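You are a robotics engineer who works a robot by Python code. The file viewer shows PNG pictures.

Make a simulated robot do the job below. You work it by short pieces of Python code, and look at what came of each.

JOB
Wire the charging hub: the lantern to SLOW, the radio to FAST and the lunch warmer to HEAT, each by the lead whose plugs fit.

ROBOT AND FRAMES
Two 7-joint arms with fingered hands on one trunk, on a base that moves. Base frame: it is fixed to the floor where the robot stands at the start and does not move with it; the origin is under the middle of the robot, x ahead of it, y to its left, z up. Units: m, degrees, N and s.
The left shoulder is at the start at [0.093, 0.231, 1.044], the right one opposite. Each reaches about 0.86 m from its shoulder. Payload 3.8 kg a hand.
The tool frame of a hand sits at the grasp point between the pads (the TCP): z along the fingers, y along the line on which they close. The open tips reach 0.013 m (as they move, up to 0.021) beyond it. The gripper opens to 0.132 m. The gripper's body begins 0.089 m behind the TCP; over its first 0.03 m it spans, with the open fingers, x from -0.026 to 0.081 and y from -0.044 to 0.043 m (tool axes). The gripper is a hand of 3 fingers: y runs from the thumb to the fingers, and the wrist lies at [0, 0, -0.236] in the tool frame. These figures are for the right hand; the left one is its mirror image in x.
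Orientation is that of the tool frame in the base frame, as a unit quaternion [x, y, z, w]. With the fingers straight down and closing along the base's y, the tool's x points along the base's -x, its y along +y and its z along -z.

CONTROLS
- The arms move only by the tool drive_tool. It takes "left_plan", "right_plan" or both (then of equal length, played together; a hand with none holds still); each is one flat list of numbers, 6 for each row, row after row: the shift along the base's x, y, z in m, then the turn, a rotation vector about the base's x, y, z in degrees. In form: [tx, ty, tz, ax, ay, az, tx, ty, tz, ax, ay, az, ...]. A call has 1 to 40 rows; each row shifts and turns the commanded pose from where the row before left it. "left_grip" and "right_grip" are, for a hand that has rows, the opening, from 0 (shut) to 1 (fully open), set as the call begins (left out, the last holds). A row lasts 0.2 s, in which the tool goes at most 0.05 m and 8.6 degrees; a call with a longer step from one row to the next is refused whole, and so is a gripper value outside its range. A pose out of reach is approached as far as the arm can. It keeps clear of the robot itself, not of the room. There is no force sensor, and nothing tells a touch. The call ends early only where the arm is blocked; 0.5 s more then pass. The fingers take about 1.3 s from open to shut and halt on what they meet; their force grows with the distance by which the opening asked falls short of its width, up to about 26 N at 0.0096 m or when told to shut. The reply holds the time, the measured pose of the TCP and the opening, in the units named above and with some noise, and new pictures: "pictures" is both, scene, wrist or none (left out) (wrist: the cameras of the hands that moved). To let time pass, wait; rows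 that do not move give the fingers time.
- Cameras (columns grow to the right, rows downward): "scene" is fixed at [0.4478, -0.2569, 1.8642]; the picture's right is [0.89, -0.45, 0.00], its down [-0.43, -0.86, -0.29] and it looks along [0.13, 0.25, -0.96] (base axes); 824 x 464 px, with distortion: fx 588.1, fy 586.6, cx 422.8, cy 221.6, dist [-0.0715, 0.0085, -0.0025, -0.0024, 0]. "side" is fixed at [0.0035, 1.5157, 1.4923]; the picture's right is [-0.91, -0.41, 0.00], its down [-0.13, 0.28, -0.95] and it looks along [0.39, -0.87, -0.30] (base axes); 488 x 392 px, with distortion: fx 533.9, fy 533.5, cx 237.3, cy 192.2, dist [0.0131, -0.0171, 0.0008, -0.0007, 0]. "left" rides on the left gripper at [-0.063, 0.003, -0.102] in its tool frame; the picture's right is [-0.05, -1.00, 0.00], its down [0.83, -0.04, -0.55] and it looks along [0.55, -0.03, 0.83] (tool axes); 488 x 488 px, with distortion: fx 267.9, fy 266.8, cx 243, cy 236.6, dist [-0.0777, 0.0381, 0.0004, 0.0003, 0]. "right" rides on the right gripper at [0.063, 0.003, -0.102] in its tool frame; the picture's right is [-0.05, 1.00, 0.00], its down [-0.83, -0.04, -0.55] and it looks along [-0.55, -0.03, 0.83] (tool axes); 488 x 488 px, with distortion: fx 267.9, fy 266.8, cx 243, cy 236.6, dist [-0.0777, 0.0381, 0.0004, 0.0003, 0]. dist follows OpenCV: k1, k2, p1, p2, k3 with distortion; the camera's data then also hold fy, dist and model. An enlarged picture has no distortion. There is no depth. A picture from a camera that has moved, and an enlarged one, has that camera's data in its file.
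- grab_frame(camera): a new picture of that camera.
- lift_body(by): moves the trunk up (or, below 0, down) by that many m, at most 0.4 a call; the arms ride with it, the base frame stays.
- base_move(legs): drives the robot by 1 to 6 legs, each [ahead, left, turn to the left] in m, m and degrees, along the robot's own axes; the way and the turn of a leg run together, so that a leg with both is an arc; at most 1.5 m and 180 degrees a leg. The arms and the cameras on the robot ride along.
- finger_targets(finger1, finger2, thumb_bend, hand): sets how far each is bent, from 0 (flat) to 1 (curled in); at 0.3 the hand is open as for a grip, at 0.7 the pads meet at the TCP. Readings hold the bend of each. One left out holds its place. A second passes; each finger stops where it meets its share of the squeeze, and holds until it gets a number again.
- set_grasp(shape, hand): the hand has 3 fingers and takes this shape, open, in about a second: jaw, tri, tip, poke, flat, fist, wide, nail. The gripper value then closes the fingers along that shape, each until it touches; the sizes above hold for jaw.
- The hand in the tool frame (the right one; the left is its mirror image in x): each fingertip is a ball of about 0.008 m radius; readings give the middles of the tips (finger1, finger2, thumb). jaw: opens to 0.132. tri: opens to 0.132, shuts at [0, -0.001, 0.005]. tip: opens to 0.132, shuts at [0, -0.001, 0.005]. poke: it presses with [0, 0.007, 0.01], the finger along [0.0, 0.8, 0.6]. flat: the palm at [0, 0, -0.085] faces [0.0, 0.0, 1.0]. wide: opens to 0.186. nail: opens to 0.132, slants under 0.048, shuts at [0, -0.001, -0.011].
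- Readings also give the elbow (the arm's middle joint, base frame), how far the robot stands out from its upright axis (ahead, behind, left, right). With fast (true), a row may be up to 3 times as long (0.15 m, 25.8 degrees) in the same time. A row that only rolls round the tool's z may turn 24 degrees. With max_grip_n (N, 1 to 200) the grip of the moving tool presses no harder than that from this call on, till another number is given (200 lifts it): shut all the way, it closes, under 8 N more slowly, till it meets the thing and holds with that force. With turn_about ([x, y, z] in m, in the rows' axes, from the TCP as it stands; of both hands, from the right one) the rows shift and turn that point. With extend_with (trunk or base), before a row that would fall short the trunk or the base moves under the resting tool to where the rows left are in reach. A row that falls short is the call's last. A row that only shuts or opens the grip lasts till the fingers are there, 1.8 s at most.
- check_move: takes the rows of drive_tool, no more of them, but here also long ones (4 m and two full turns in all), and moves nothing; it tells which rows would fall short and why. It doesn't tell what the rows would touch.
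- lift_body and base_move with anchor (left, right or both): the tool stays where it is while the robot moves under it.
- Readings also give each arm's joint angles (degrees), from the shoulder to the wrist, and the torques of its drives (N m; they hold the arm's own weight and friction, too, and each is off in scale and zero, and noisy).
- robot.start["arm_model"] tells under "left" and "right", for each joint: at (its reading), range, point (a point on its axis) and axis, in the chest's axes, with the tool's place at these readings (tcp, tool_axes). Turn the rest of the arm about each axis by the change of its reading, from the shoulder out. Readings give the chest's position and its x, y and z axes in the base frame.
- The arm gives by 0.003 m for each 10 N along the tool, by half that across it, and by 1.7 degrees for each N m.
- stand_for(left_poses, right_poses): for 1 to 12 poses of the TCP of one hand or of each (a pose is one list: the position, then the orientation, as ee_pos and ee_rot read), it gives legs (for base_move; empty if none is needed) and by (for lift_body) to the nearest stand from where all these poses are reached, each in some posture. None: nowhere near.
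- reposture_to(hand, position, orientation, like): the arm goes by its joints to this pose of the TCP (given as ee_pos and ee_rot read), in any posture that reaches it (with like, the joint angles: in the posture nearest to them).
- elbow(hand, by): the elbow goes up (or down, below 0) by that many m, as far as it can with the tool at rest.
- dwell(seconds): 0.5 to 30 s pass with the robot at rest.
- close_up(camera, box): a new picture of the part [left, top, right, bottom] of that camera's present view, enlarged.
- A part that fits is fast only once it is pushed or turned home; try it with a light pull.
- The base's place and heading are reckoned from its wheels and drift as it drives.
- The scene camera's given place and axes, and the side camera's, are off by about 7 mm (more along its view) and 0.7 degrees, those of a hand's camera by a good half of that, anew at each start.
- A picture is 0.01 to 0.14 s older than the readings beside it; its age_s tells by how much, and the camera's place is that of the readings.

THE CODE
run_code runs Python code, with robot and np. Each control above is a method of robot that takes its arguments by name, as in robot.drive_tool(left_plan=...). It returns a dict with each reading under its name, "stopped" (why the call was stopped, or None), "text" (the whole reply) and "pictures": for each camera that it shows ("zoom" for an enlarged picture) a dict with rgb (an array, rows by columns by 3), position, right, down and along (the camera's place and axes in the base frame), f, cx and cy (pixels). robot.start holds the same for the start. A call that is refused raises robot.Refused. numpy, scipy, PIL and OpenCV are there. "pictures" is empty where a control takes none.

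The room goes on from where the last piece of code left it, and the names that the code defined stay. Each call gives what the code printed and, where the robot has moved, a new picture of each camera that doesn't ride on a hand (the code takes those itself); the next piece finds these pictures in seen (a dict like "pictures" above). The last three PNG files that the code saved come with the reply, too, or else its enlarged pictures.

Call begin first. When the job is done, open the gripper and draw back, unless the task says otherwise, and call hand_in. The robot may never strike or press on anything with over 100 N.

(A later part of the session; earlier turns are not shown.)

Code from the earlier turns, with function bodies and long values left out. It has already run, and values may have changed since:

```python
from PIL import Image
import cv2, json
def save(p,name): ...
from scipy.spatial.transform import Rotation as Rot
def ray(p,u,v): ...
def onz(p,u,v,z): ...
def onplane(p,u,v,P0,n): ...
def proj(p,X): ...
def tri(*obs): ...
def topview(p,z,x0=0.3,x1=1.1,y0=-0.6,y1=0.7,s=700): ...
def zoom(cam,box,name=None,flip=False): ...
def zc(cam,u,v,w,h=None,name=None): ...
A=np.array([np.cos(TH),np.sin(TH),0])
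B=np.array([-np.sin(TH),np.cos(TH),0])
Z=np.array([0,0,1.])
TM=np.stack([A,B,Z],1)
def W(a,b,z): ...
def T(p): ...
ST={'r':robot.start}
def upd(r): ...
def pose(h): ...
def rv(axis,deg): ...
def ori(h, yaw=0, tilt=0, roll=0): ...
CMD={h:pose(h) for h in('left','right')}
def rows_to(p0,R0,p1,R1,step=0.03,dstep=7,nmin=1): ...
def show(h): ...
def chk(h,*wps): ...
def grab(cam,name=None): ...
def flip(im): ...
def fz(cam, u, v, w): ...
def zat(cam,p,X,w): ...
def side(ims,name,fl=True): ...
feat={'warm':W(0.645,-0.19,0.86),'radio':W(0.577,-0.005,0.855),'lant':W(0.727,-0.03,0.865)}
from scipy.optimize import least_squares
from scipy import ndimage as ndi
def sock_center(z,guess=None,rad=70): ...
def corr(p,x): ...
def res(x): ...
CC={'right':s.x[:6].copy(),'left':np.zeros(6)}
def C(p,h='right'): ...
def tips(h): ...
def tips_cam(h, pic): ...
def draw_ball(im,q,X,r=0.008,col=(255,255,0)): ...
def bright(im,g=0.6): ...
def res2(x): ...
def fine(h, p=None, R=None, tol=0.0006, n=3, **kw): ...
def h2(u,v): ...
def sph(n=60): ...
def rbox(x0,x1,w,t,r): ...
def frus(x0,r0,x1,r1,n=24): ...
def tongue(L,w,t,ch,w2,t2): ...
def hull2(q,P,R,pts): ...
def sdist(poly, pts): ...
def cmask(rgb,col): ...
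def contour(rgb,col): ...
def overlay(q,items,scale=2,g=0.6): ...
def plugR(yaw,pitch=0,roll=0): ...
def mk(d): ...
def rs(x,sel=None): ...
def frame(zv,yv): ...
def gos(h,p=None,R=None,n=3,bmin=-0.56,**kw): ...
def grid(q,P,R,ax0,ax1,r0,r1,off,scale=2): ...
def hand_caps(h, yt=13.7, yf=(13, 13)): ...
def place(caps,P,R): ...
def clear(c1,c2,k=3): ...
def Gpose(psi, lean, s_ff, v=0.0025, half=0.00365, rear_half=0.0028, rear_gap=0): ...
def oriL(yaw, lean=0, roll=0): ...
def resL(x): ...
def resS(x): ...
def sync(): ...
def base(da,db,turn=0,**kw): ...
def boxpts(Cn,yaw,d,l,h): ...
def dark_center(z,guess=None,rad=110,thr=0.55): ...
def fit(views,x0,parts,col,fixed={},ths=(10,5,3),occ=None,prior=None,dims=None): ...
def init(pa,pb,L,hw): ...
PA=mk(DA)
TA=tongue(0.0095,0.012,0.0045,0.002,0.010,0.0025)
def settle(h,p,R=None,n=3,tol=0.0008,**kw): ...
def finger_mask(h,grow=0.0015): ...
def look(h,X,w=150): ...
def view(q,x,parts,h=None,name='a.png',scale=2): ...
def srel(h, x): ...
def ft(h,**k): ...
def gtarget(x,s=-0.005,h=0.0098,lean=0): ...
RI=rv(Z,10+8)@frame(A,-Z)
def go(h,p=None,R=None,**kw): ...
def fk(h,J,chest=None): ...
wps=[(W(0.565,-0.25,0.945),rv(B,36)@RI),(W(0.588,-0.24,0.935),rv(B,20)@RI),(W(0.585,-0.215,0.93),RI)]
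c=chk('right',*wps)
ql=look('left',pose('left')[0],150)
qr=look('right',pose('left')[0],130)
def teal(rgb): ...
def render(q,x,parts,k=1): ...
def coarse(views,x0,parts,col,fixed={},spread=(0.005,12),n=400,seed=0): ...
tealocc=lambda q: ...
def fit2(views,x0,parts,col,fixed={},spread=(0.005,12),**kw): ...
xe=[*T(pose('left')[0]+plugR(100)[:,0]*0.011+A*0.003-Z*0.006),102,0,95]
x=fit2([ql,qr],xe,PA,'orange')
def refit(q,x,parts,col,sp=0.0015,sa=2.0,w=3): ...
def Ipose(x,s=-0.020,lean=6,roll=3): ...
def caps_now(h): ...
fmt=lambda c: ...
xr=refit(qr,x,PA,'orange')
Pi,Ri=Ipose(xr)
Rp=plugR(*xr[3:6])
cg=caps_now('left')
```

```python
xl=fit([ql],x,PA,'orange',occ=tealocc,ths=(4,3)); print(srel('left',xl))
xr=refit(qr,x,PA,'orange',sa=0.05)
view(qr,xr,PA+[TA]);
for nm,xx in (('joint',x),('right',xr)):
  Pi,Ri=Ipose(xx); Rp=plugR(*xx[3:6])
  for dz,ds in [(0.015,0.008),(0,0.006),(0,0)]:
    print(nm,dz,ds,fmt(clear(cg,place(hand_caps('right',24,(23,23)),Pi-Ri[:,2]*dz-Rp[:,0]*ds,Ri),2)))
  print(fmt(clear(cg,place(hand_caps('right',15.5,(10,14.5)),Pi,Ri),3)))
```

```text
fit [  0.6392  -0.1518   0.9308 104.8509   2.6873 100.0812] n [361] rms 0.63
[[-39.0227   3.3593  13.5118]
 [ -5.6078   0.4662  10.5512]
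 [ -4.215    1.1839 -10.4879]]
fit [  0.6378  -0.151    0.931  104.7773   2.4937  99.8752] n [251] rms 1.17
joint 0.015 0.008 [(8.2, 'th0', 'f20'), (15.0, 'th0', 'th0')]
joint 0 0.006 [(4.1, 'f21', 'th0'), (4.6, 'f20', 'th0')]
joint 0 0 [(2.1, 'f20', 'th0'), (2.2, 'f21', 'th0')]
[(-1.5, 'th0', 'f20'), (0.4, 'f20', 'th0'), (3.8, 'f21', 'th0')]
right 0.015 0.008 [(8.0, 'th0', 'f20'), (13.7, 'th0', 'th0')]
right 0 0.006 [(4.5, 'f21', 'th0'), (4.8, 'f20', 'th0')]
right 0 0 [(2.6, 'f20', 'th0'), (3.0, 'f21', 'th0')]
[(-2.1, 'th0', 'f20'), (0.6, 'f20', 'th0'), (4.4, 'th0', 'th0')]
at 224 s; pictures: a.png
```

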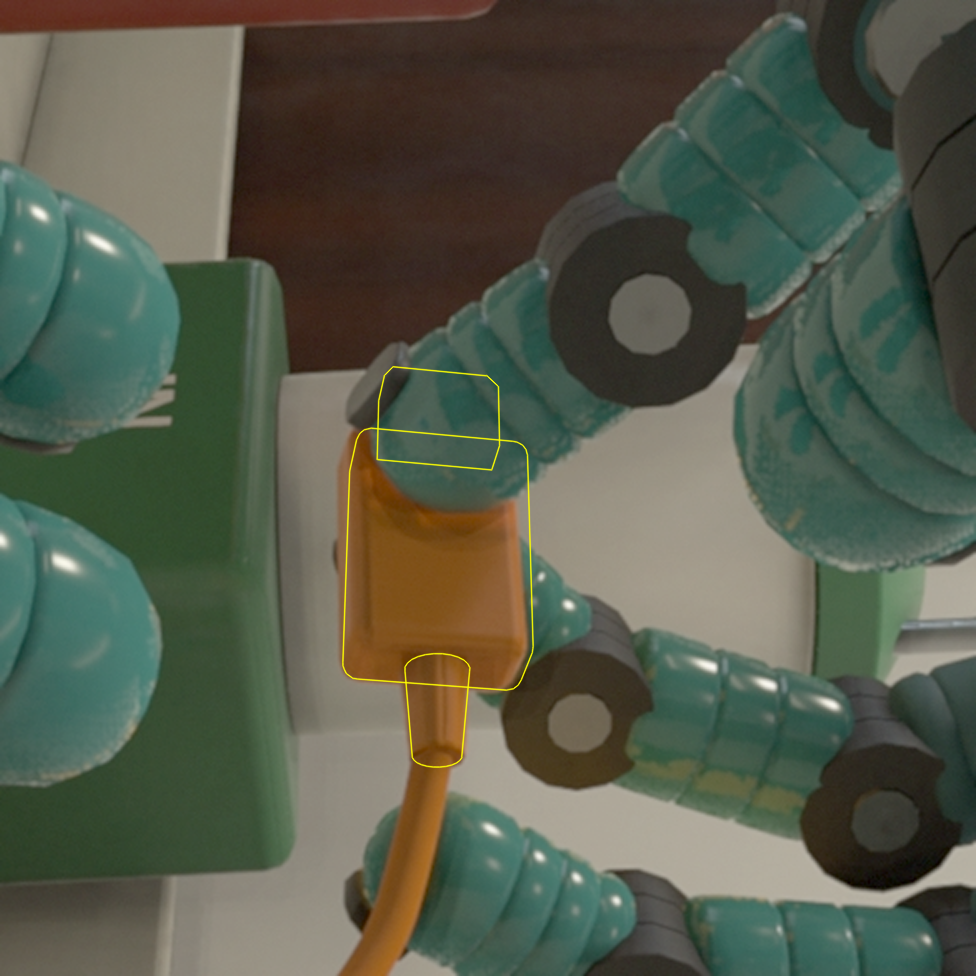

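```python
Pi,Ri=Ipose(xr); Rp=plugR(*xr[3:6])
r=go('right',Pi-Ri[:,2]*0.035-Rp[:,0]*0.008,Ri,step=0.012,dstep=4,grip=0.23)
settle('right',Pi-Ri[:,2]*0.012-Rp[:,0]*0.006,step=0.006,n=1)
settle('right',Pi-Rp[:,0]*0.003,step=0.004,n=2)
upd(robot.dwell(seconds=0.5))
ql=look('left',pose('left')[0],150); qr=look('right',pose('right')[0],150)
xr2=refit(qr,xr,PA,'orange',sa=0.05); print(srel('right',xr2))
xl2=fit([ql],xl,PA,'orange',occ=tealocc,ths=(6,4,3)); print(srel('right',xl2))
im1=bright(ql['rgb'])
for X in tips('right'): draw_ball(im1,ql,X,col=(255,0,255))
Image.fromarray(np.hstack([view(dict(ql,rgb=(255*(im1/255.)**(1/0.6)).astype('uint8')),xl2,PA+[TA],name=None),view(qr,xr2,PA+[TA],name=None)])).save('a.png')
```

```text
right T [ 0.607  -0.1903  0.9391] err mm [-1.5  2.   1.1] rot err [ 0.1 -0.3 -0.3] open 0.0317 J [39.5, 42.1, -22.9, 137.7, 16.5, -51.3, -145.5] elbow [ 0.205 -0.46   0.848] stopped None
right at [ 0.629  -0.1832  0.9335] err [ 0.1 -1.1  0.4] cmd off [ 0.6  0.3 -1.4] open 0.0319
right at [ 0.6388 -0.1751  0.9312] err [-0.2 -0.1  0.6] cmd off [ 0.8  0.4 -1.3] open 0.0319
fit [  0.6417  -0.1472   0.9304 104.7832   1.2802  99.8769] n [392] rms 3.87
[[-37.1903 -22.512   -4.7601]
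 [-13.3727 -23.4436  -7.9696]
 [-25.8808  22.7056  -5.0488]]
fit [  0.6386  -0.1527   0.9332 104.5807   2.7395  97.6808] n [189] rms 0.84
[[-33.4102 -23.7808  -0.8686]
 [ -9.6215 -25.2003  -4.1139]
 [-20.9423  21.1088   0.58  ]]
at 229 s; pictures: scene, side, a.png
```

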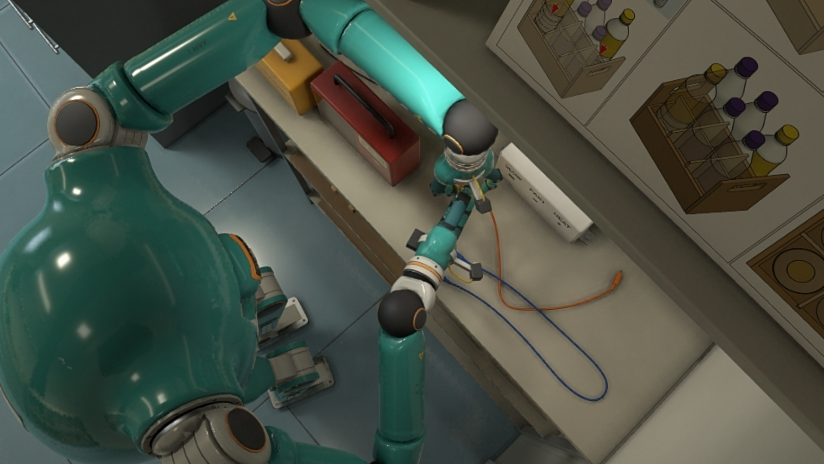

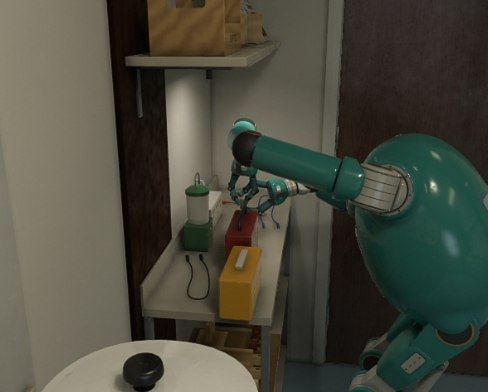

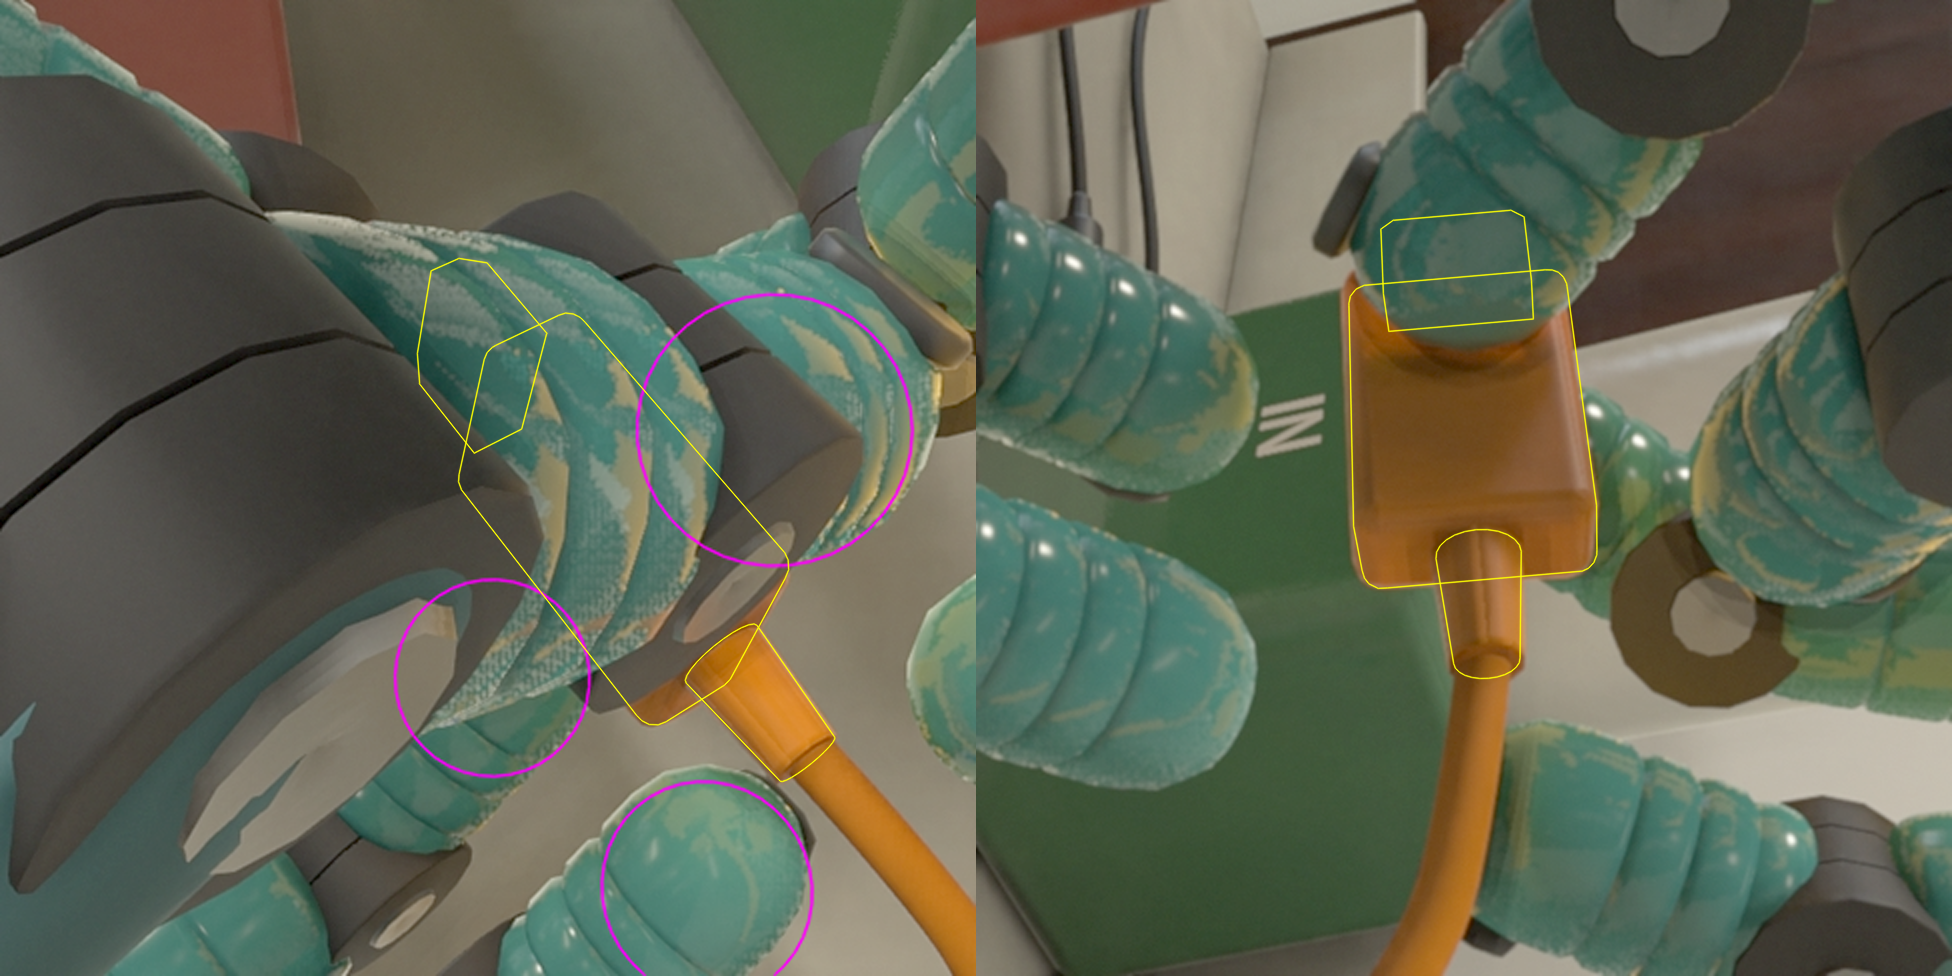

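```python
def pt(x,s): return W(*x[:3])+plugR(*x[3:6])[:,0]*s
def combine(qa,xa,qb,xb,xo,s=-0.027):
    X,e=tri((qa,*proj(qa,pt(xa,s))),(qb,*proj(qb,pt(xb,s)))); o,d=ray(qb,*proj(qb,pt(xb,s))); X=o+d*((X-o)@d)
    y=np.array(xo,float).copy(); y[:3]=T(X-plugR(*y[3:6])[:,0]*s); print('miss',e); return y
xc=combine(ql,xl2,qr,xr2,xl); print(xc,xl); print(srel('right',xc)); print(srel('right',xl))
Pi,Ri2=Ipose(xc); print(Rp.T@(Pi-pose('right')[0])*1000)
```

```text
miss [0.0005, 0.0005]
[  0.6381  -0.1515   0.9318 104.8509   2.6873 100.0812] [  0.6392  -0.1518   0.9308 104.8509   2.6873 100.0812]
[[-34.5217 -22.3984  -0.109 ]
 [-10.7164 -23.9123  -3.1852]
 [-22.1293  22.5338  -0.4962]]
[[-33.9012 -21.6018  -1.2489]
 [-10.0958 -23.1158  -4.325 ]
 [-21.5088  23.3303  -1.636 ]]
[2.6246 0.4412 0.4163]
at 229 s; pictures: none, as the robot has not moved
```

```python
p=pose('right')[0]+Rp@np.array([0.0022,0.0003,0.0010])
settle('right',p,n=2,tol=0.0006); print(srel('right',xc))
r=go('right',grip=0.0,max_grip_n=12,quiet=True); upd(robot.dwell(seconds=0.5)); print(ST['r']['right_fingertips'],ST['r']['left_fingertips'])
qa_=look('right',pose('right')[0],150)
ft('left',finger2=0.62,thumb_bend=0.60)
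upd(robot.dwell(seconds=0.5)); print(ST['r']['right_fingertips'],ST['r']['right_opening'])
qb_=look('right',pose('right')[0],150)
Image.fromarray(np.hstack([view(qa_,xc,PA+[TA],name=None),view(qb_,xc,PA+[TA],name=None)])).save('a.png')
```

```text
right at [ 0.6404 -0.1724  0.9302] err [ 1.2  0.5 -1. ] cmd off [ 1.4  0.6 -1.8] open 0.0319
[[-32.1846 -22.8946   2.3017]
 [ -8.3792 -24.4086  -0.7744]
 [-19.7922  22.0375   1.9146]]
[[0.0123, 0.0094, 0.0036], [-0.0117, 0.0139, 0.0052], [0.0007, -0.0153, 0.0028]] [[-0.0118, 0.0364, 0.0057], [0.0124, 0.013, 0.0064], [0.0006, -0.0039, 0.0019]]
left tips [[-0.0118, 0.0364, 0.0057], [0.0122, 0.021, 0.0053], [0.0001, -0.0248, 0.0038]] bend [0.52, 0.62, 0.6] 0.0484
[[0.0123, 0.0094, 0.0036], [-0.0117, 0.0139, 0.0052], [-0.0001, -0.0139, 0.0018]] 0.0135
at 235 s; pictures: scene, side, a.png
```

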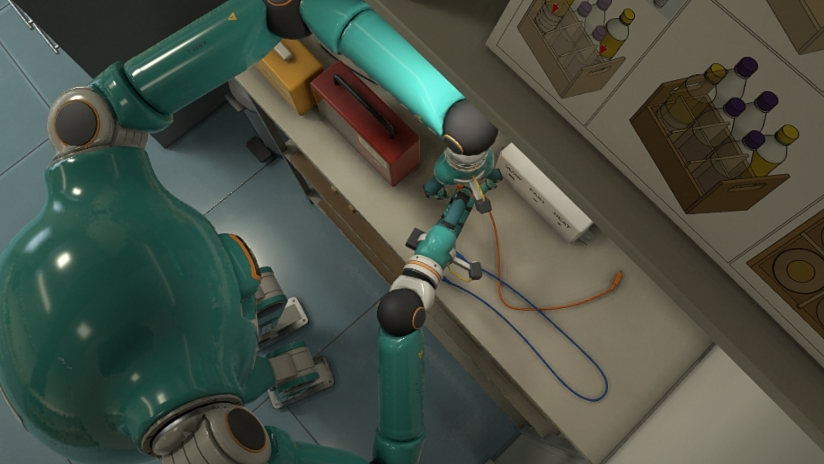

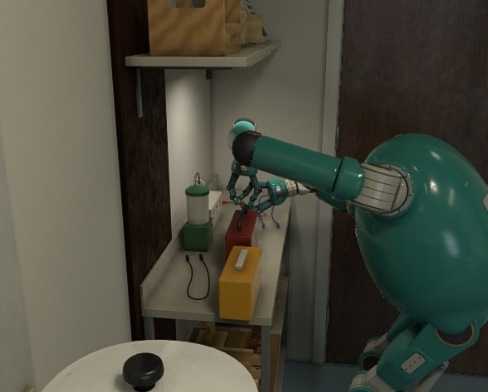

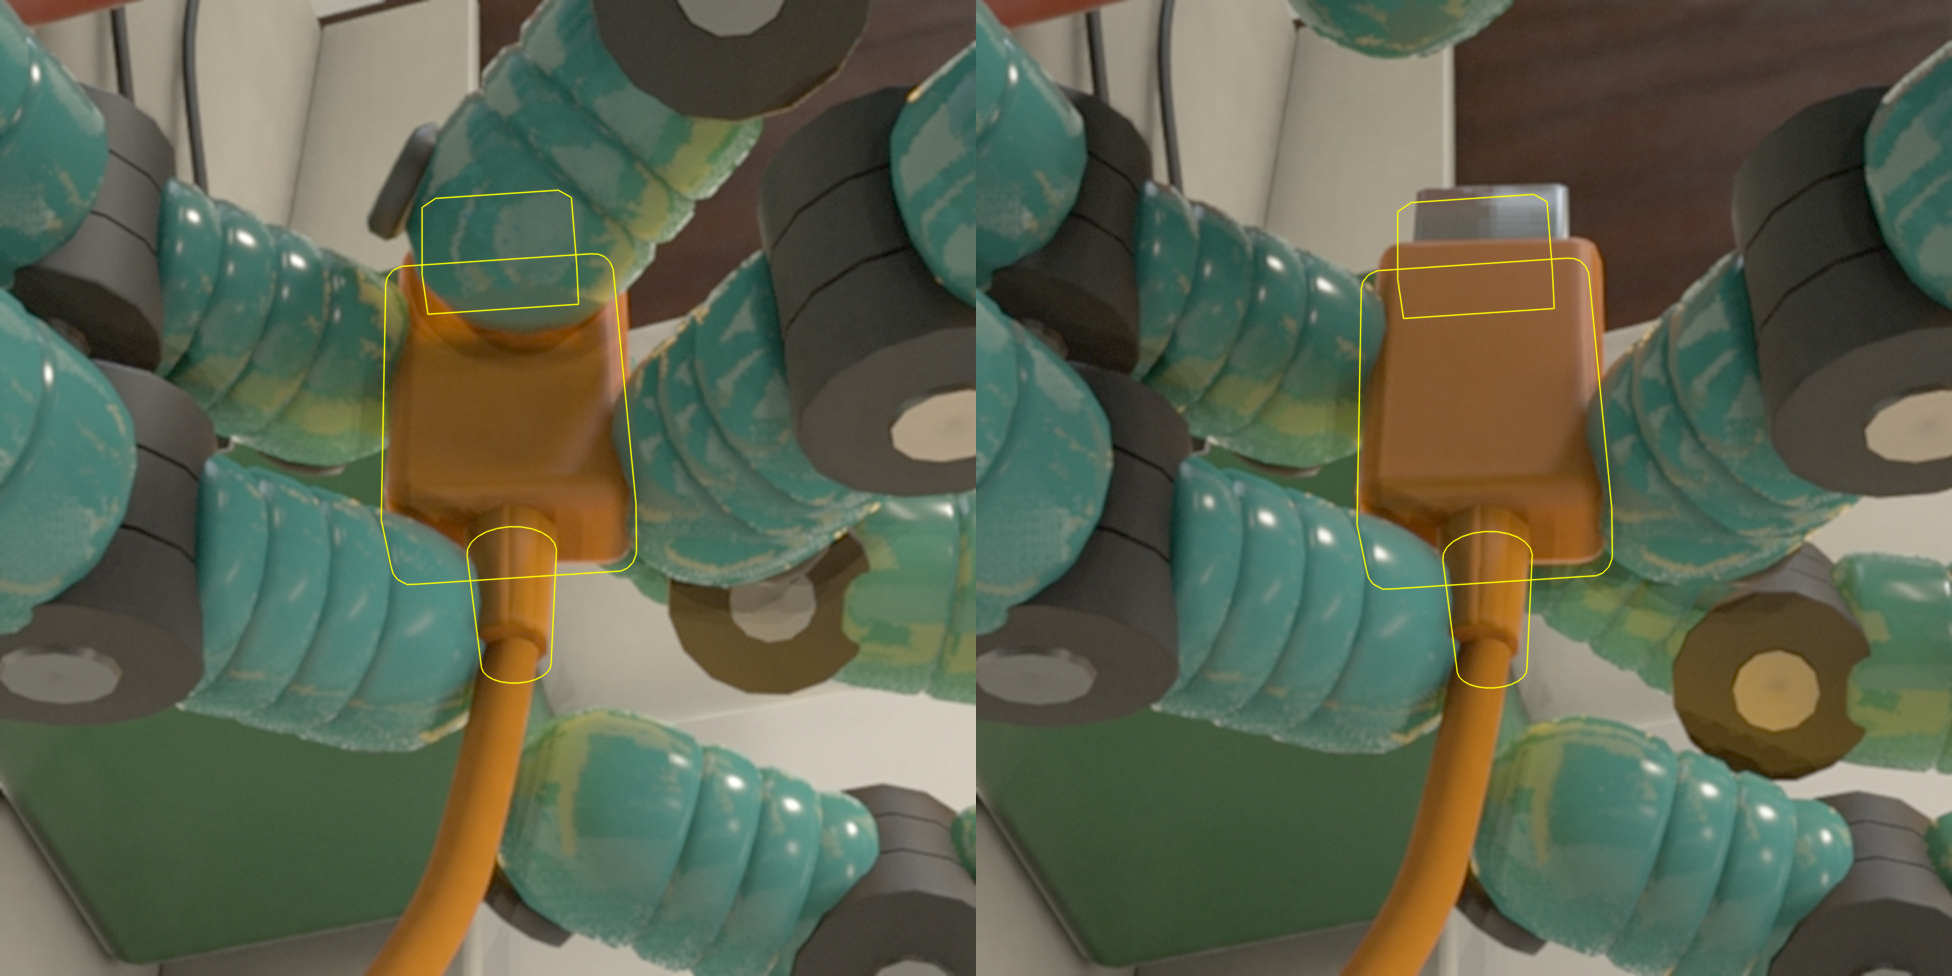

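```python
cg=caps_now('left'); ci=caps_now('right')
for d in (0,0.005,0.01,0.02,0.03,0.05):
    sh=(Z+Rp[:,0]*0.25+A*0.1)*d; print(d,fmt(clear([(n,a+sh,b+sh,r_) for n,a,b,r_ in cg],ci,2)))
r=go('left',CMD['left'][0]+(Z+Rp[:,0]*0.25+A*0.1)*0.06,step=0.01)
r=go('left',grip=0.6,quiet=True)
r=go('left',W(0.655,-0.075,0.99),oriL(100,-25),step=0.015)
upd(robot.dwell(seconds=0.5))
ql=look('left',pt(xc,-0.008),110); qr=look('right',pose('right')[0],150)
Image.fromarray(np.hstack([view(ql,xc,PA+[TA],name=None),view(qr,None,PA+[TA],name=None)])).save('a.png')
```

```text
0 [(1.9, 'f20', 'th0'), (3.3, 'f10', 'f10')]
0.005 [(1.0, 'f20', 'th0'), (4.4, 'f10', 'th0')]
0.01 [(1.0, 'f20', 'th0'), (2.7, 'f10', 'th0')]
0.02 [(3.1, 'f10', 'th0'), (4.6, 'f20', 'th0')]
0.03 [(7.9, 'f10', 'th0'), (11.7, 'f20', 'th0')]
0.05 [(21.3, 'f10', 'th1'), (21.7, 'f10', 'th0')]
left T [ 0.6382 -0.1456  0.9961] err mm [ 2.4 -0.3  1.8] rot err [0. 0. 0.] open 0.0489 J [128.4, 37.5, -80.0, 76.7, -73.0, 93.1, -120.8] elbow [0.57  0.145 1.207] stopped None
left T [ 0.6534 -0.075   0.9923] err mm [-1.6  0.   2.3] rot err [-0.2  0.1  0.2] open 0.0779 J [118.1, 66.4, -75.2, 105.4, -75.7, 67.3, -88.6] elbow [0.562 0.312 1.185] stopped None
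at 239 s; pictures: scene, side, a.png
```

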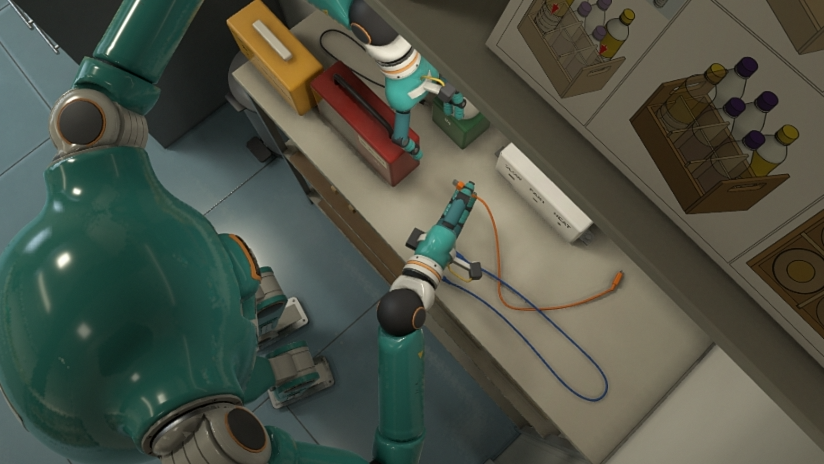

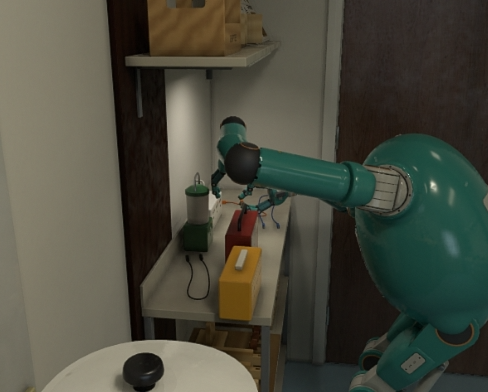

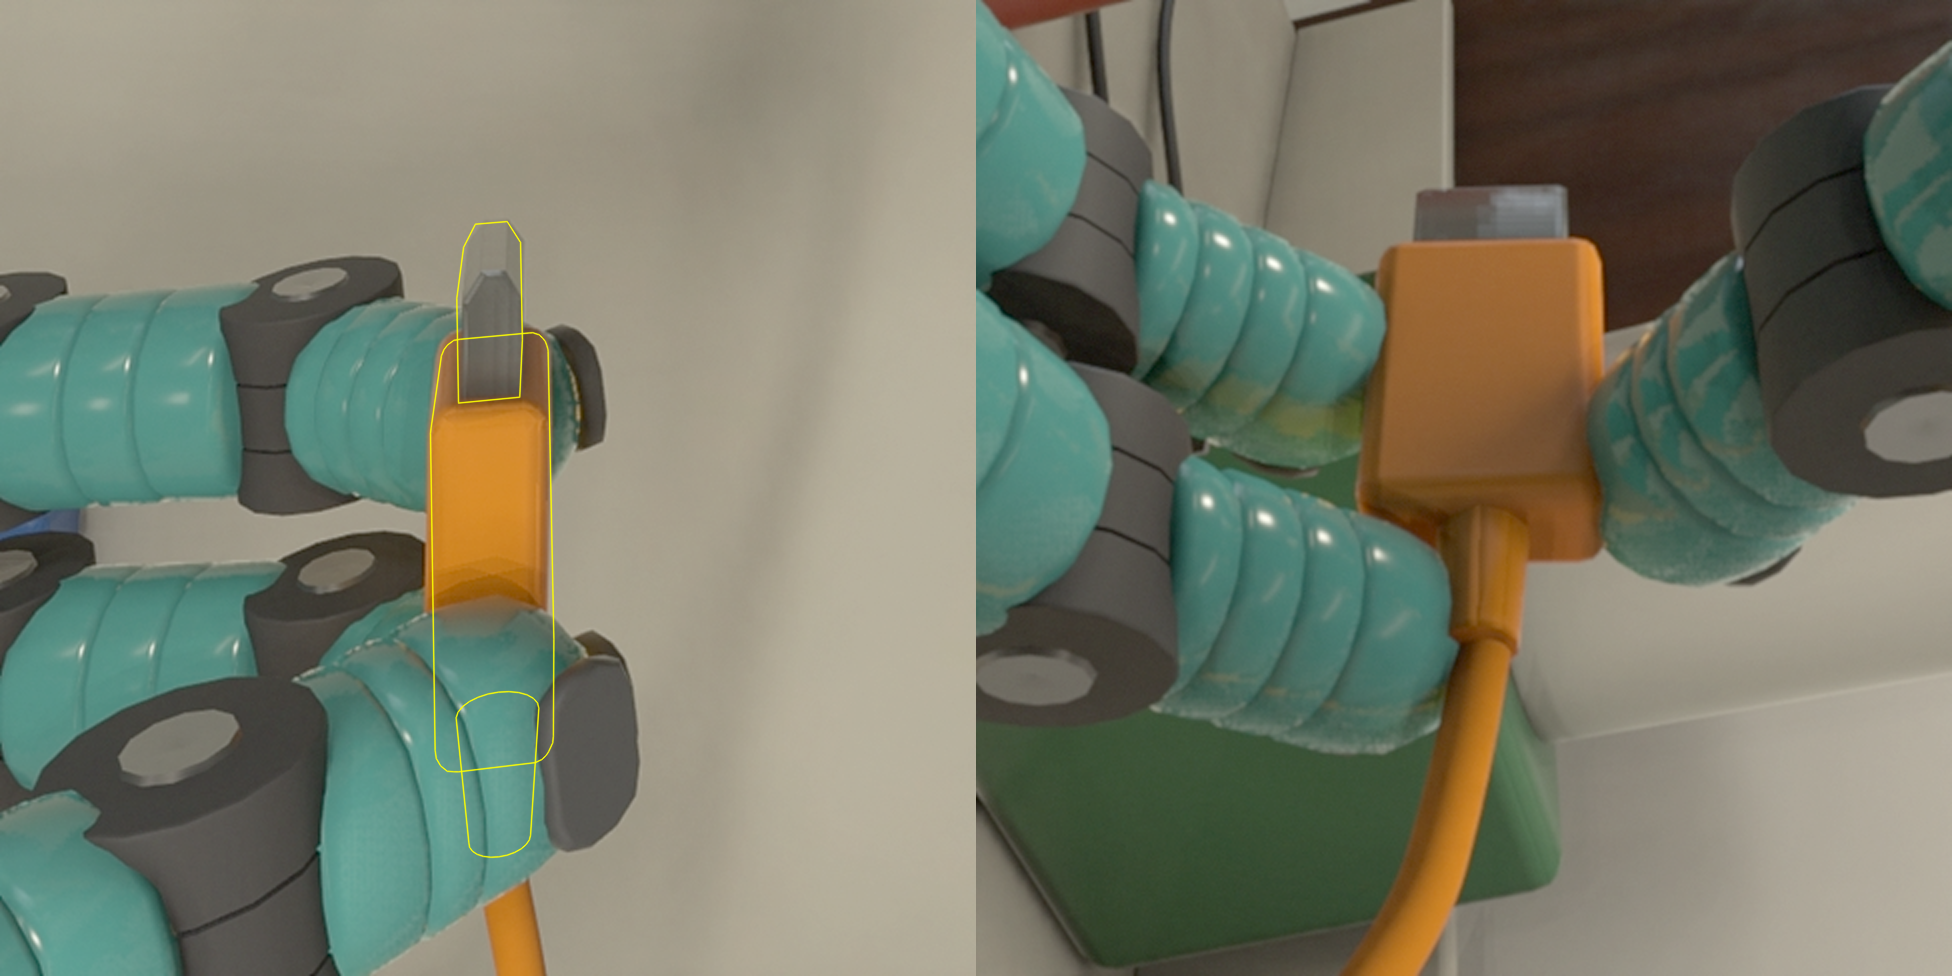

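```python
def edges(q,col,occ=tealocc):
    c=contour(q['rgb'],col); H,Wd=q['rgb'].shape[:2]
    c=c[(c[:,0]>1)&(c[:,1]>1)&(c[:,0]<Wd-2)&(c[:,1]<H-2)]
    if occ is not None: c=c[~occ(q)[c[:,1].astype(int),c[:,0].astype(int)]]
    return c
def fit3(views,x0,parts,col,ths=(12,6,3,3),extra=None,prior=None,occ=tealocc,off=0.001):
    # first view is the reference; other cameras may shift by ~off; each outline may swell by ~1 px
    cs=[edges(q,col,occ) for q in views]; n=len(views)
    y=np.r_[np.array(x0[:3])*1000,x0[3:6],np.zeros(3*(n-1)),np.zeros(n)]
    def qs_(y): return [views[0]]+[dict(q,position=q['position']+y[6+3*i:9+3*i]/1000) for i,q in enumerate(views[1:])]
    def rs(y,sel=None):
        P,R=W(*(y[:3]/1000)),plugR(*y[3:6])
        return [np.min([sdist(hull2(q,P,R,p_),c if sel is None else c[sel[i]]) for p_ in parts],0)+0.5+y[len(y)-n+i] for i,(q,c) in enumerate(zip(qs_(y),cs))]
    for th in ths:
        sel=[np.abs(d)<th for d in rs(y)]
        def f(y):
            o=np.concatenate(rs(y,sel)); o=np.sign(o)*np.sqrt(2*(np.sqrt(1+o*o)-1))*0.25
            o=np.r_[o,y[6:len(y)-n]/(off*1000),y[len(y)-n:]/1.0]
            xx=np.r_[y[:3]/1000,y[3:6]]
            if prior is not None: o=np.r_[o,prior(xx)]
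            if extra is not None:
                for i,l,uv in extra: o=np.r_[o,(proj(qs_(y)[i],W(*xx[:3])+plugR(*xx[3:6])@np.array(l))-uv)/1.5]
            return o
        s_=least_squares(f,y,jac='3-point'); y=s_.x
    x=np.r_[y[:3]/1000,y[3:6]]; sd=np.sqrt(np.diag(np.linalg.pinv(s_.jac.T@s_.jac)))[:6]
    print('fit',x,'n',[int(s.sum()) for s in sel],'rms %.2f'%np.sqrt(np.mean(np.concatenate(rs(y,sel))**2)),'aux',y[6:].round(1),'sd',sd.round(2))
    return x,qs_(y)
def uf(u,v,pane=0): # click in a flipped, doubled pane -> raw pixel
    u-=976*pane; return np.array([487-((u+0.5)/2-0.5),487-((v+0.5)/2-0.5)])
x1=coarse([qr,ql],xc,PA,'orange',spread=(0.002,5))
x1,vv=fit3([qr,ql],x1,PA,'orange'); print(srel('right',x1))
Image.fromarray(np.hstack([view(vv[1],x1,PA+[TA],name=None),view(qr,x1,PA+[TA],name=None)])).save('a.png')
def inhand(h,x):
    p,R=pose(h); return R.T@(W(*x[:3])-p),R.T@plugR(*x[3:6])
def toolpose(q,h='right'):
    # exact tool pose belonging to a picture (from its camera data)
    Cq=np.stack([q['right'],q['down'],q['along']],1); R=Cq@CAMR[h].T; return q['position']-R@CAMP[h],R
CAMR={};CAMP={}
for h in('left','right'):
    q0=C(robot.start['pictures'][h],h); p0=np.array(robot.start[h+'_ee_pos']); R0_=Rot.from_quat(robot.start[h+'_ee_rot']).as_matrix()
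    CAMR[h]=R0_.T@np.stack([q0['right'],q0['down'],q0['along']],1); CAMP[h]=R0_.T@(q0['position']-p0)
print(toolpose(qr)[0]-pose('right')[0])
def inhand(q,x,h='right'):
    p,R=toolpose(q,h); return R.T@(W(*x[:3])-p),R.T@plugR(*x[3:6])
GH=inhand(qr,x1); print(GH)
r=go('left',W(0.62,-0.08,1.03),oriL(100,-10),grip=0.3)
r=go('left',W(0.53,0.08,1.04),oriL(95,0))
```

```text
fit [  0.6369  -0.151    0.934  104.284    6.661   99.5979] n [320, 154] rms 1.08 aux [-1.2  0.2 -0.   0.7  0.3] sd [0.48 0.72 0.14 0.57 0.28 0.84]
[[-34.6087 -10.281    2.5892]
 [-10.999  -16.6487   1.6705]
 [-20.6018  12.0917   0.8108]]
[-0.0024  0.0016  0.0037]
(array([-0.0186, -0.0003,  0.0054]), array([[-0.9924,  0.0767,  0.0965],
       [-0.0817, -0.9955, -0.0486],
       [ 0.0923, -0.0561,  0.9941]]))
left T [ 0.6193 -0.0796  1.0348] err mm [-0.7  0.4  4.8] rot err [-0.1  0.1  0.2] open 0.0435 J [128.5, 57.1, -76.6, 98.2, -69.6, 85.9, -83.9] elbow [0.566 0.257 1.227] stopped None
left T [0.5296 0.0764 1.0428] err mm [-0.4 -3.6  2.8] rot err [-0.3 -0.1 -0. ] open 0.0403 J [129.4, 80.3, -72.4, 126.0, -60.1, 95.0, -83.3] elbow [0.513 0.374 1.236] stopped None
at 242 s; pictures: scene, side, a.png
```

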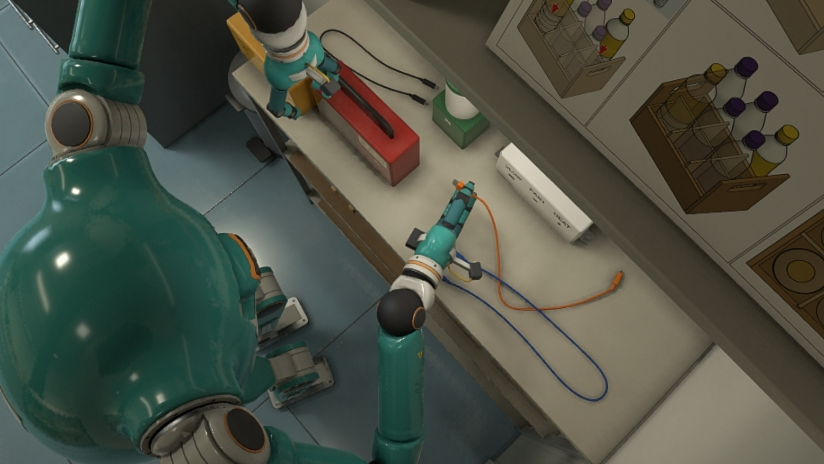

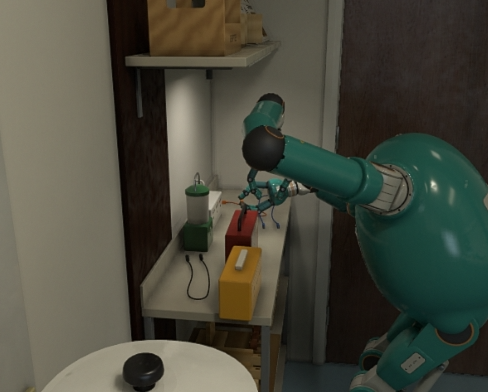

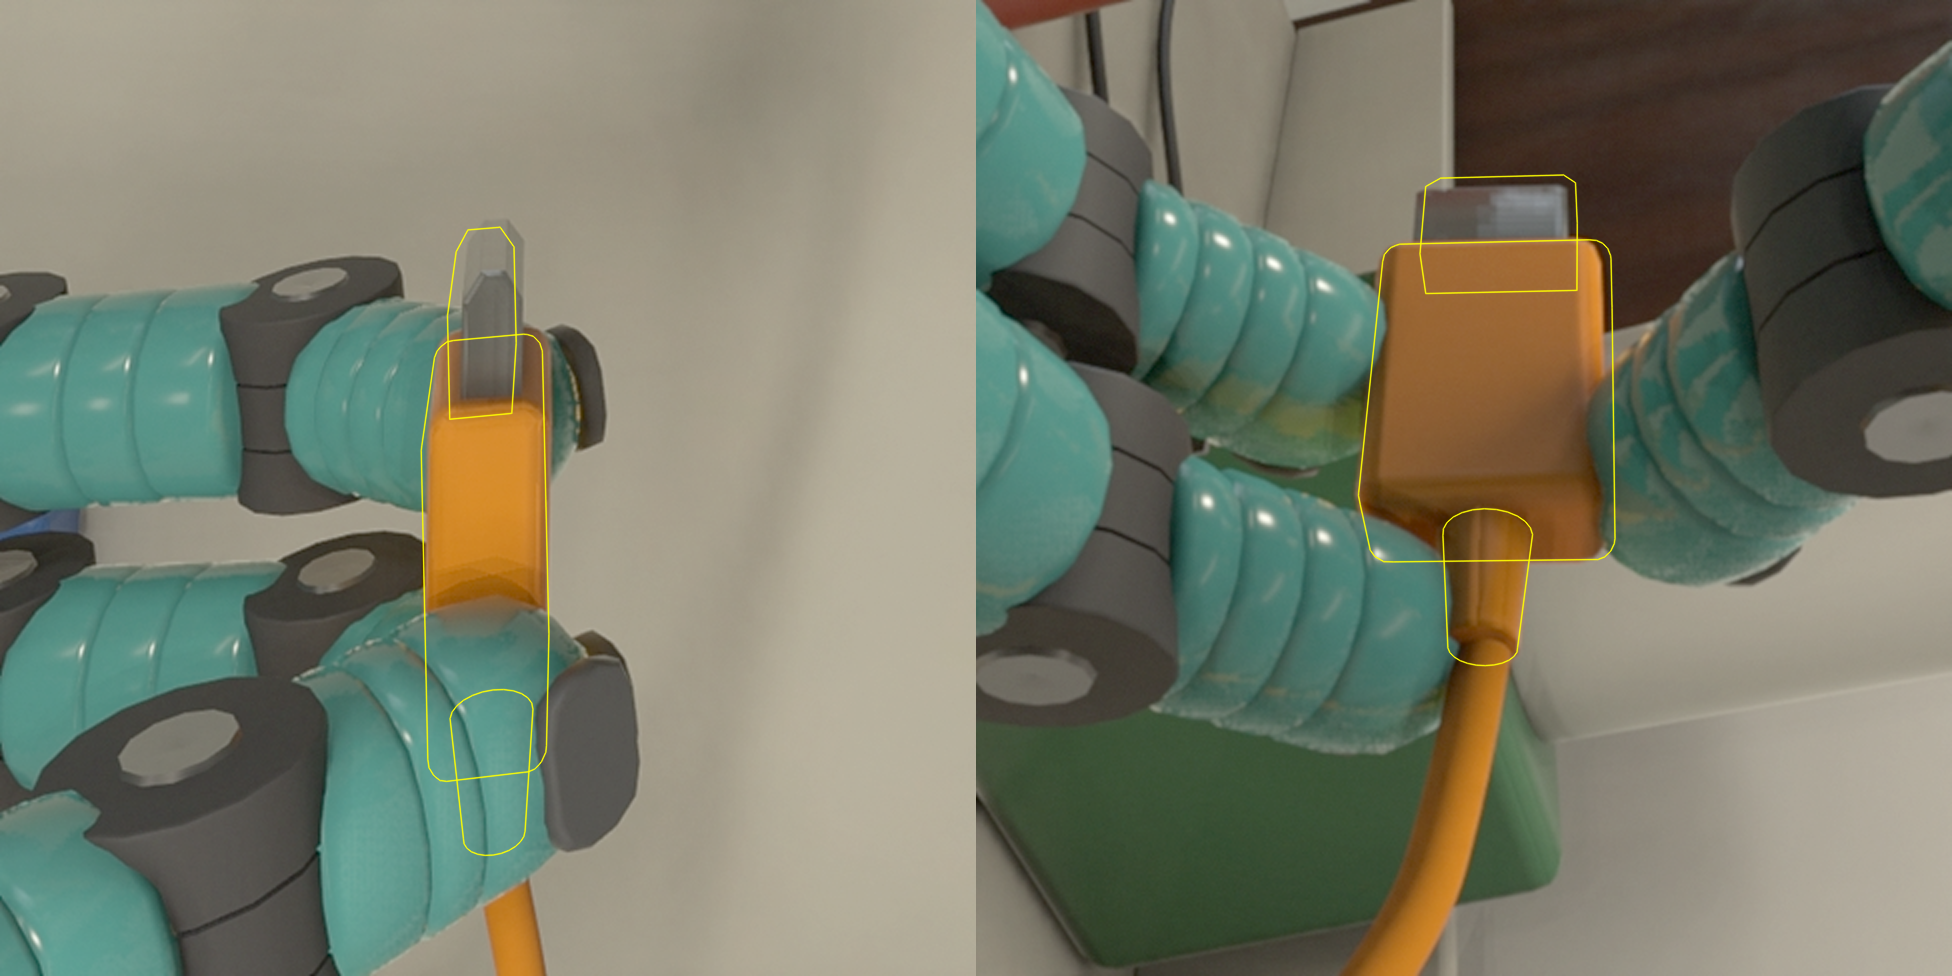

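```python
CAMP={'right':np.array([0.063,0.003,-0.102]),'left':np.array([-0.063,0.003,-0.102])}
for h in CAMP:
    q0=robot.start['pictures'][h]; R0_=Rot.from_quat(robot.start[h+'_ee_rot']).as_matrix(); CAMP[h]=CAMP[h]+R0_.T@np.stack([q0['right'],q0['down'],q0['along']],1)@CC[h][3:]
GH=inhand(qr,x1); print(GH[0])
def hand_for(P,R,G=None):
    G=G or GH; Rh=R@G[1].T; return P-Rh@G[0],Rh
wps=[hand_for(W(0.637,-0.151,0.93),plugR(100,0,rl)) for rl in (125,150,180)]+[hand_for(W(0.66,-0.17,0.91),plugR(65,0,180)),hand_for(W(0.685,-0.185,0.89),plugR(30,0,180)),hand_for(W(0.705,-0.19,0.872),plugR(0,0,180))]
c=chk('right',*wps)
if 'every row' in c['text']:
    for p,R in wps:
        r=go('right',p,R,dstep=5,step=0.015)
        if r['stopped'] or T(r['right_elbow'])[1]<-0.58: break
upd(robot.dwell(seconds=0.5))
qr=look('right',pose('right')[0]+A*0.02,170); view(qr,None,None);
```

```text
[-0.0205 -0.0026  0.006 ]
every row is in reach
right fingertips at the last pose, as now bent (base frame): [[0.694, -0.001, 0.873], [0.716, 0.011, 0.874], [0.714, -0.019, 0.874]]
right T [ 0.6353 -0.1722  0.9331] err mm [-1.7  0.2  1.3] rot err [ 0.3 -0.5 -0.2] open 0.0135 J [64.6, 38.5, -28.8, 129.6, 32.9, -87.0, -143.4] elbow [ 0.324 -0.437  0.909] stopped None
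right T [ 0.6372 -0.1725  0.9335] err mm [-0.9 -0.2  0.3] rot err [ 0.  -0.1 -0. ] open 0.0135 J [84.8, 41.0, -36.0, 111.7, 61.1, -98.7, -139.0] elbow [ 0.392 -0.43   0.996] stopped None
right T [ 0.6384 -0.1723  0.9355] err mm [-1.7 -0.4  1.4] rot err [ 0.2 -0.3 -0. ] open 0.0127 J [106.6, 38.1, -56.9, 79.2, 90.9, -103.6, -145.1] elbow [ 0.437 -0.389  1.096] stopped None
right T [ 0.6503 -0.1897  0.9155] err mm [-0.2 -0.8  1.4] rot err [-0.2 -0.3  0.2] open 0.0127 J [103.4, 41.0, -56.9, 81.4, 88.2, -99.1, -112.6] elbow [ 0.43  -0.404  1.085] stopped None
right T [ 0.6651 -0.1963  0.8935] err mm [-1.2 -1.4 -0.6] rot err [-0.3 -0.5  0. ] open 0.0127 J [101.1, 40.3, -56.7, 81.4, 82.6, -96.2, -78.6] elbow [ 0.427 -0.403  1.069] stopped None
right T [ 0.6835 -0.1894  0.8755] err mm [-0.4 -0.  -0.6] rot err [-0.4  0.2  0. ] open 0.0127 J [100.9, 37.4, -58.3, 78.4, 78.4, -94.4, -49.2] elbow [ 0.434 -0.39   1.066] stopped None
at 253 s; pictures: scene, side, a.png
```

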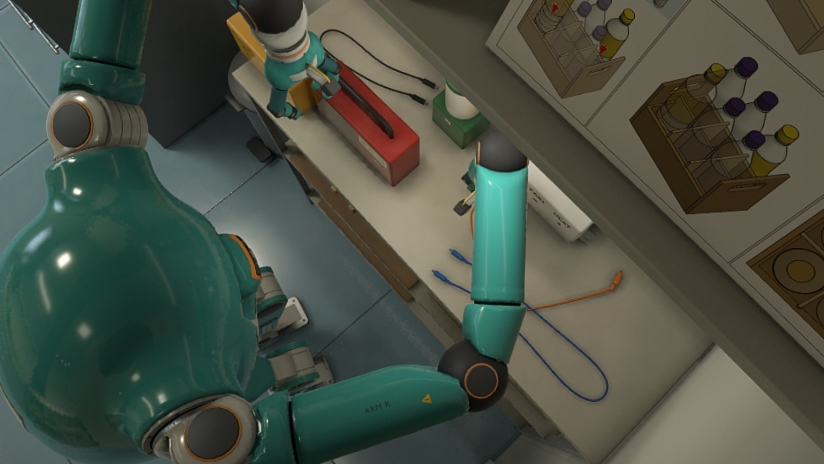

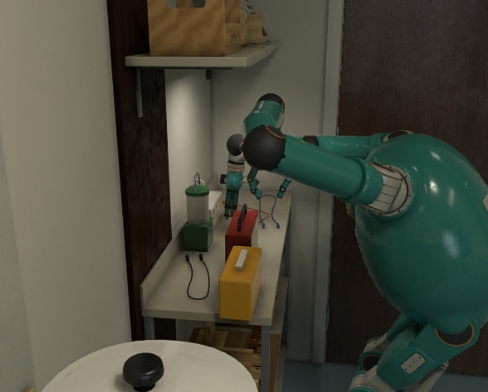

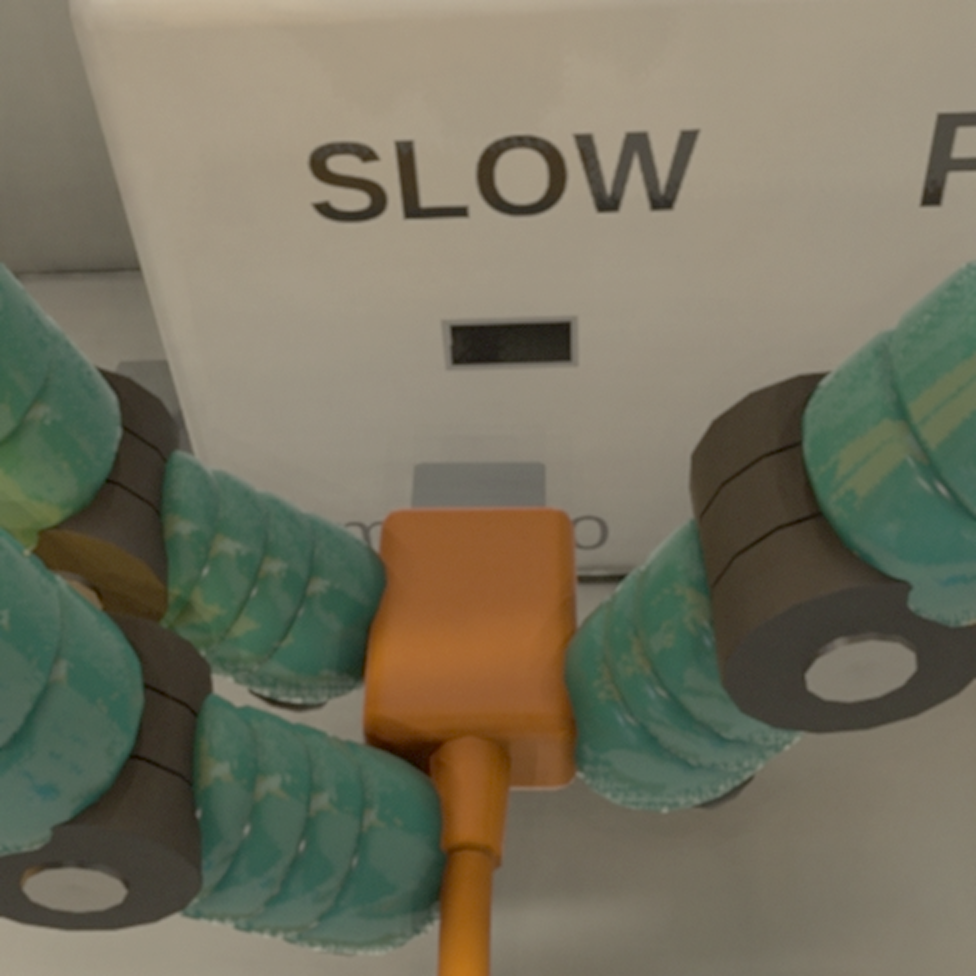

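```python
def plug_now(q,G=None):
    G=G or GH; p,R=toolpose(q); P=p+R@G[0]; Rp=TM.T@R@G[1]
    yaw,mp,roll=Rot.from_matrix(Rp).as_euler('ZYX',degrees=True); return np.r_[T(P),yaw,-mp,roll%360]
print(plug_now(qr))
S_=feat['slow']
p,R=hand_for(S_-A*0.0185,plugR(0,0,180)); r=go('right',p,R,step=0.008)
r=go('left',W(0.47,0.10,1.04),quiet=True)
upd(robot.dwell(seconds=0.5))
qr=look('right',pose('right')[0]+A*0.02,150); xe=plug_now(qr); print(xe)
sd0=robot.grab_frame(camera='side')['pictures']['side']; u,v=proj(sd0,S_)
zs_=zc('side',u+3,v,45,36)
Image.fromarray(np.hstack([view(qr,xe,PA+[TA],name=None),cv2.resize(bright(zs_['rgb']),(1215,976),interpolation=cv2.INTER_CUBIC)])).save('a.png')
```

```text
[  0.7025  -0.1889   0.8716   0.1963  -0.0269 179.6241]
right T [ 0.701  -0.1907  0.866 ] err mm [-1.2 -1.5  0.8] rot err [-0.4 -0.   0.1] open 0.0127 J [101.5, 34.9, -58.9, 72.2, 77.4, -92.9, -53.0] elbow [ 0.443 -0.378  1.06 ] stopped None
[  0.7218  -0.191    0.8625   0.1008  -0.0717 179.5676]
at 255 s; pictures: scene, side
```

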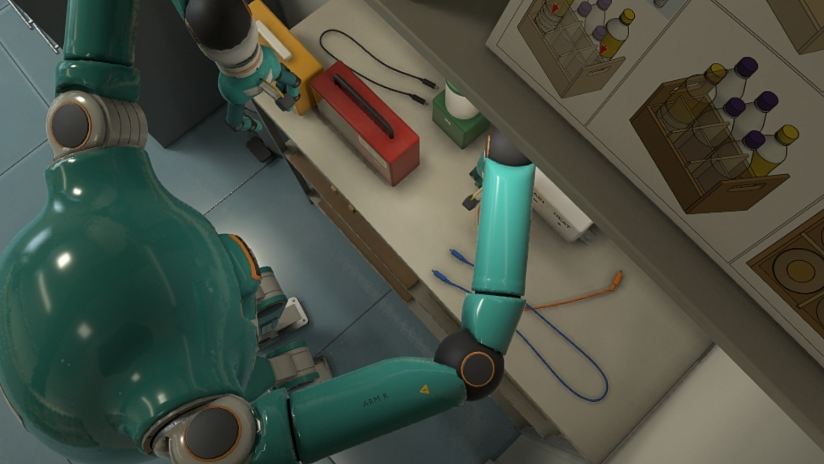

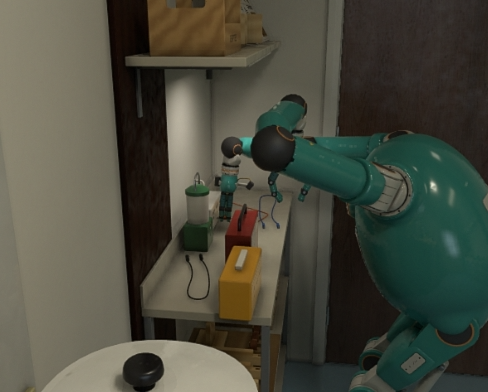

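```python
view(qr,xe,PA+[TA],name='a.png'); Image.fromarray(cv2.resize(bright(zs_['rgb']),None,fx=2,fy=2,interpolation=cv2.INTER_CUBIC)).save('b.png'); print(zs_['f'],zs_['rgb'].shape)
```

```text
5793.1 (392, 488, 3)
at 255 s; pictures: a.png, b.png
```

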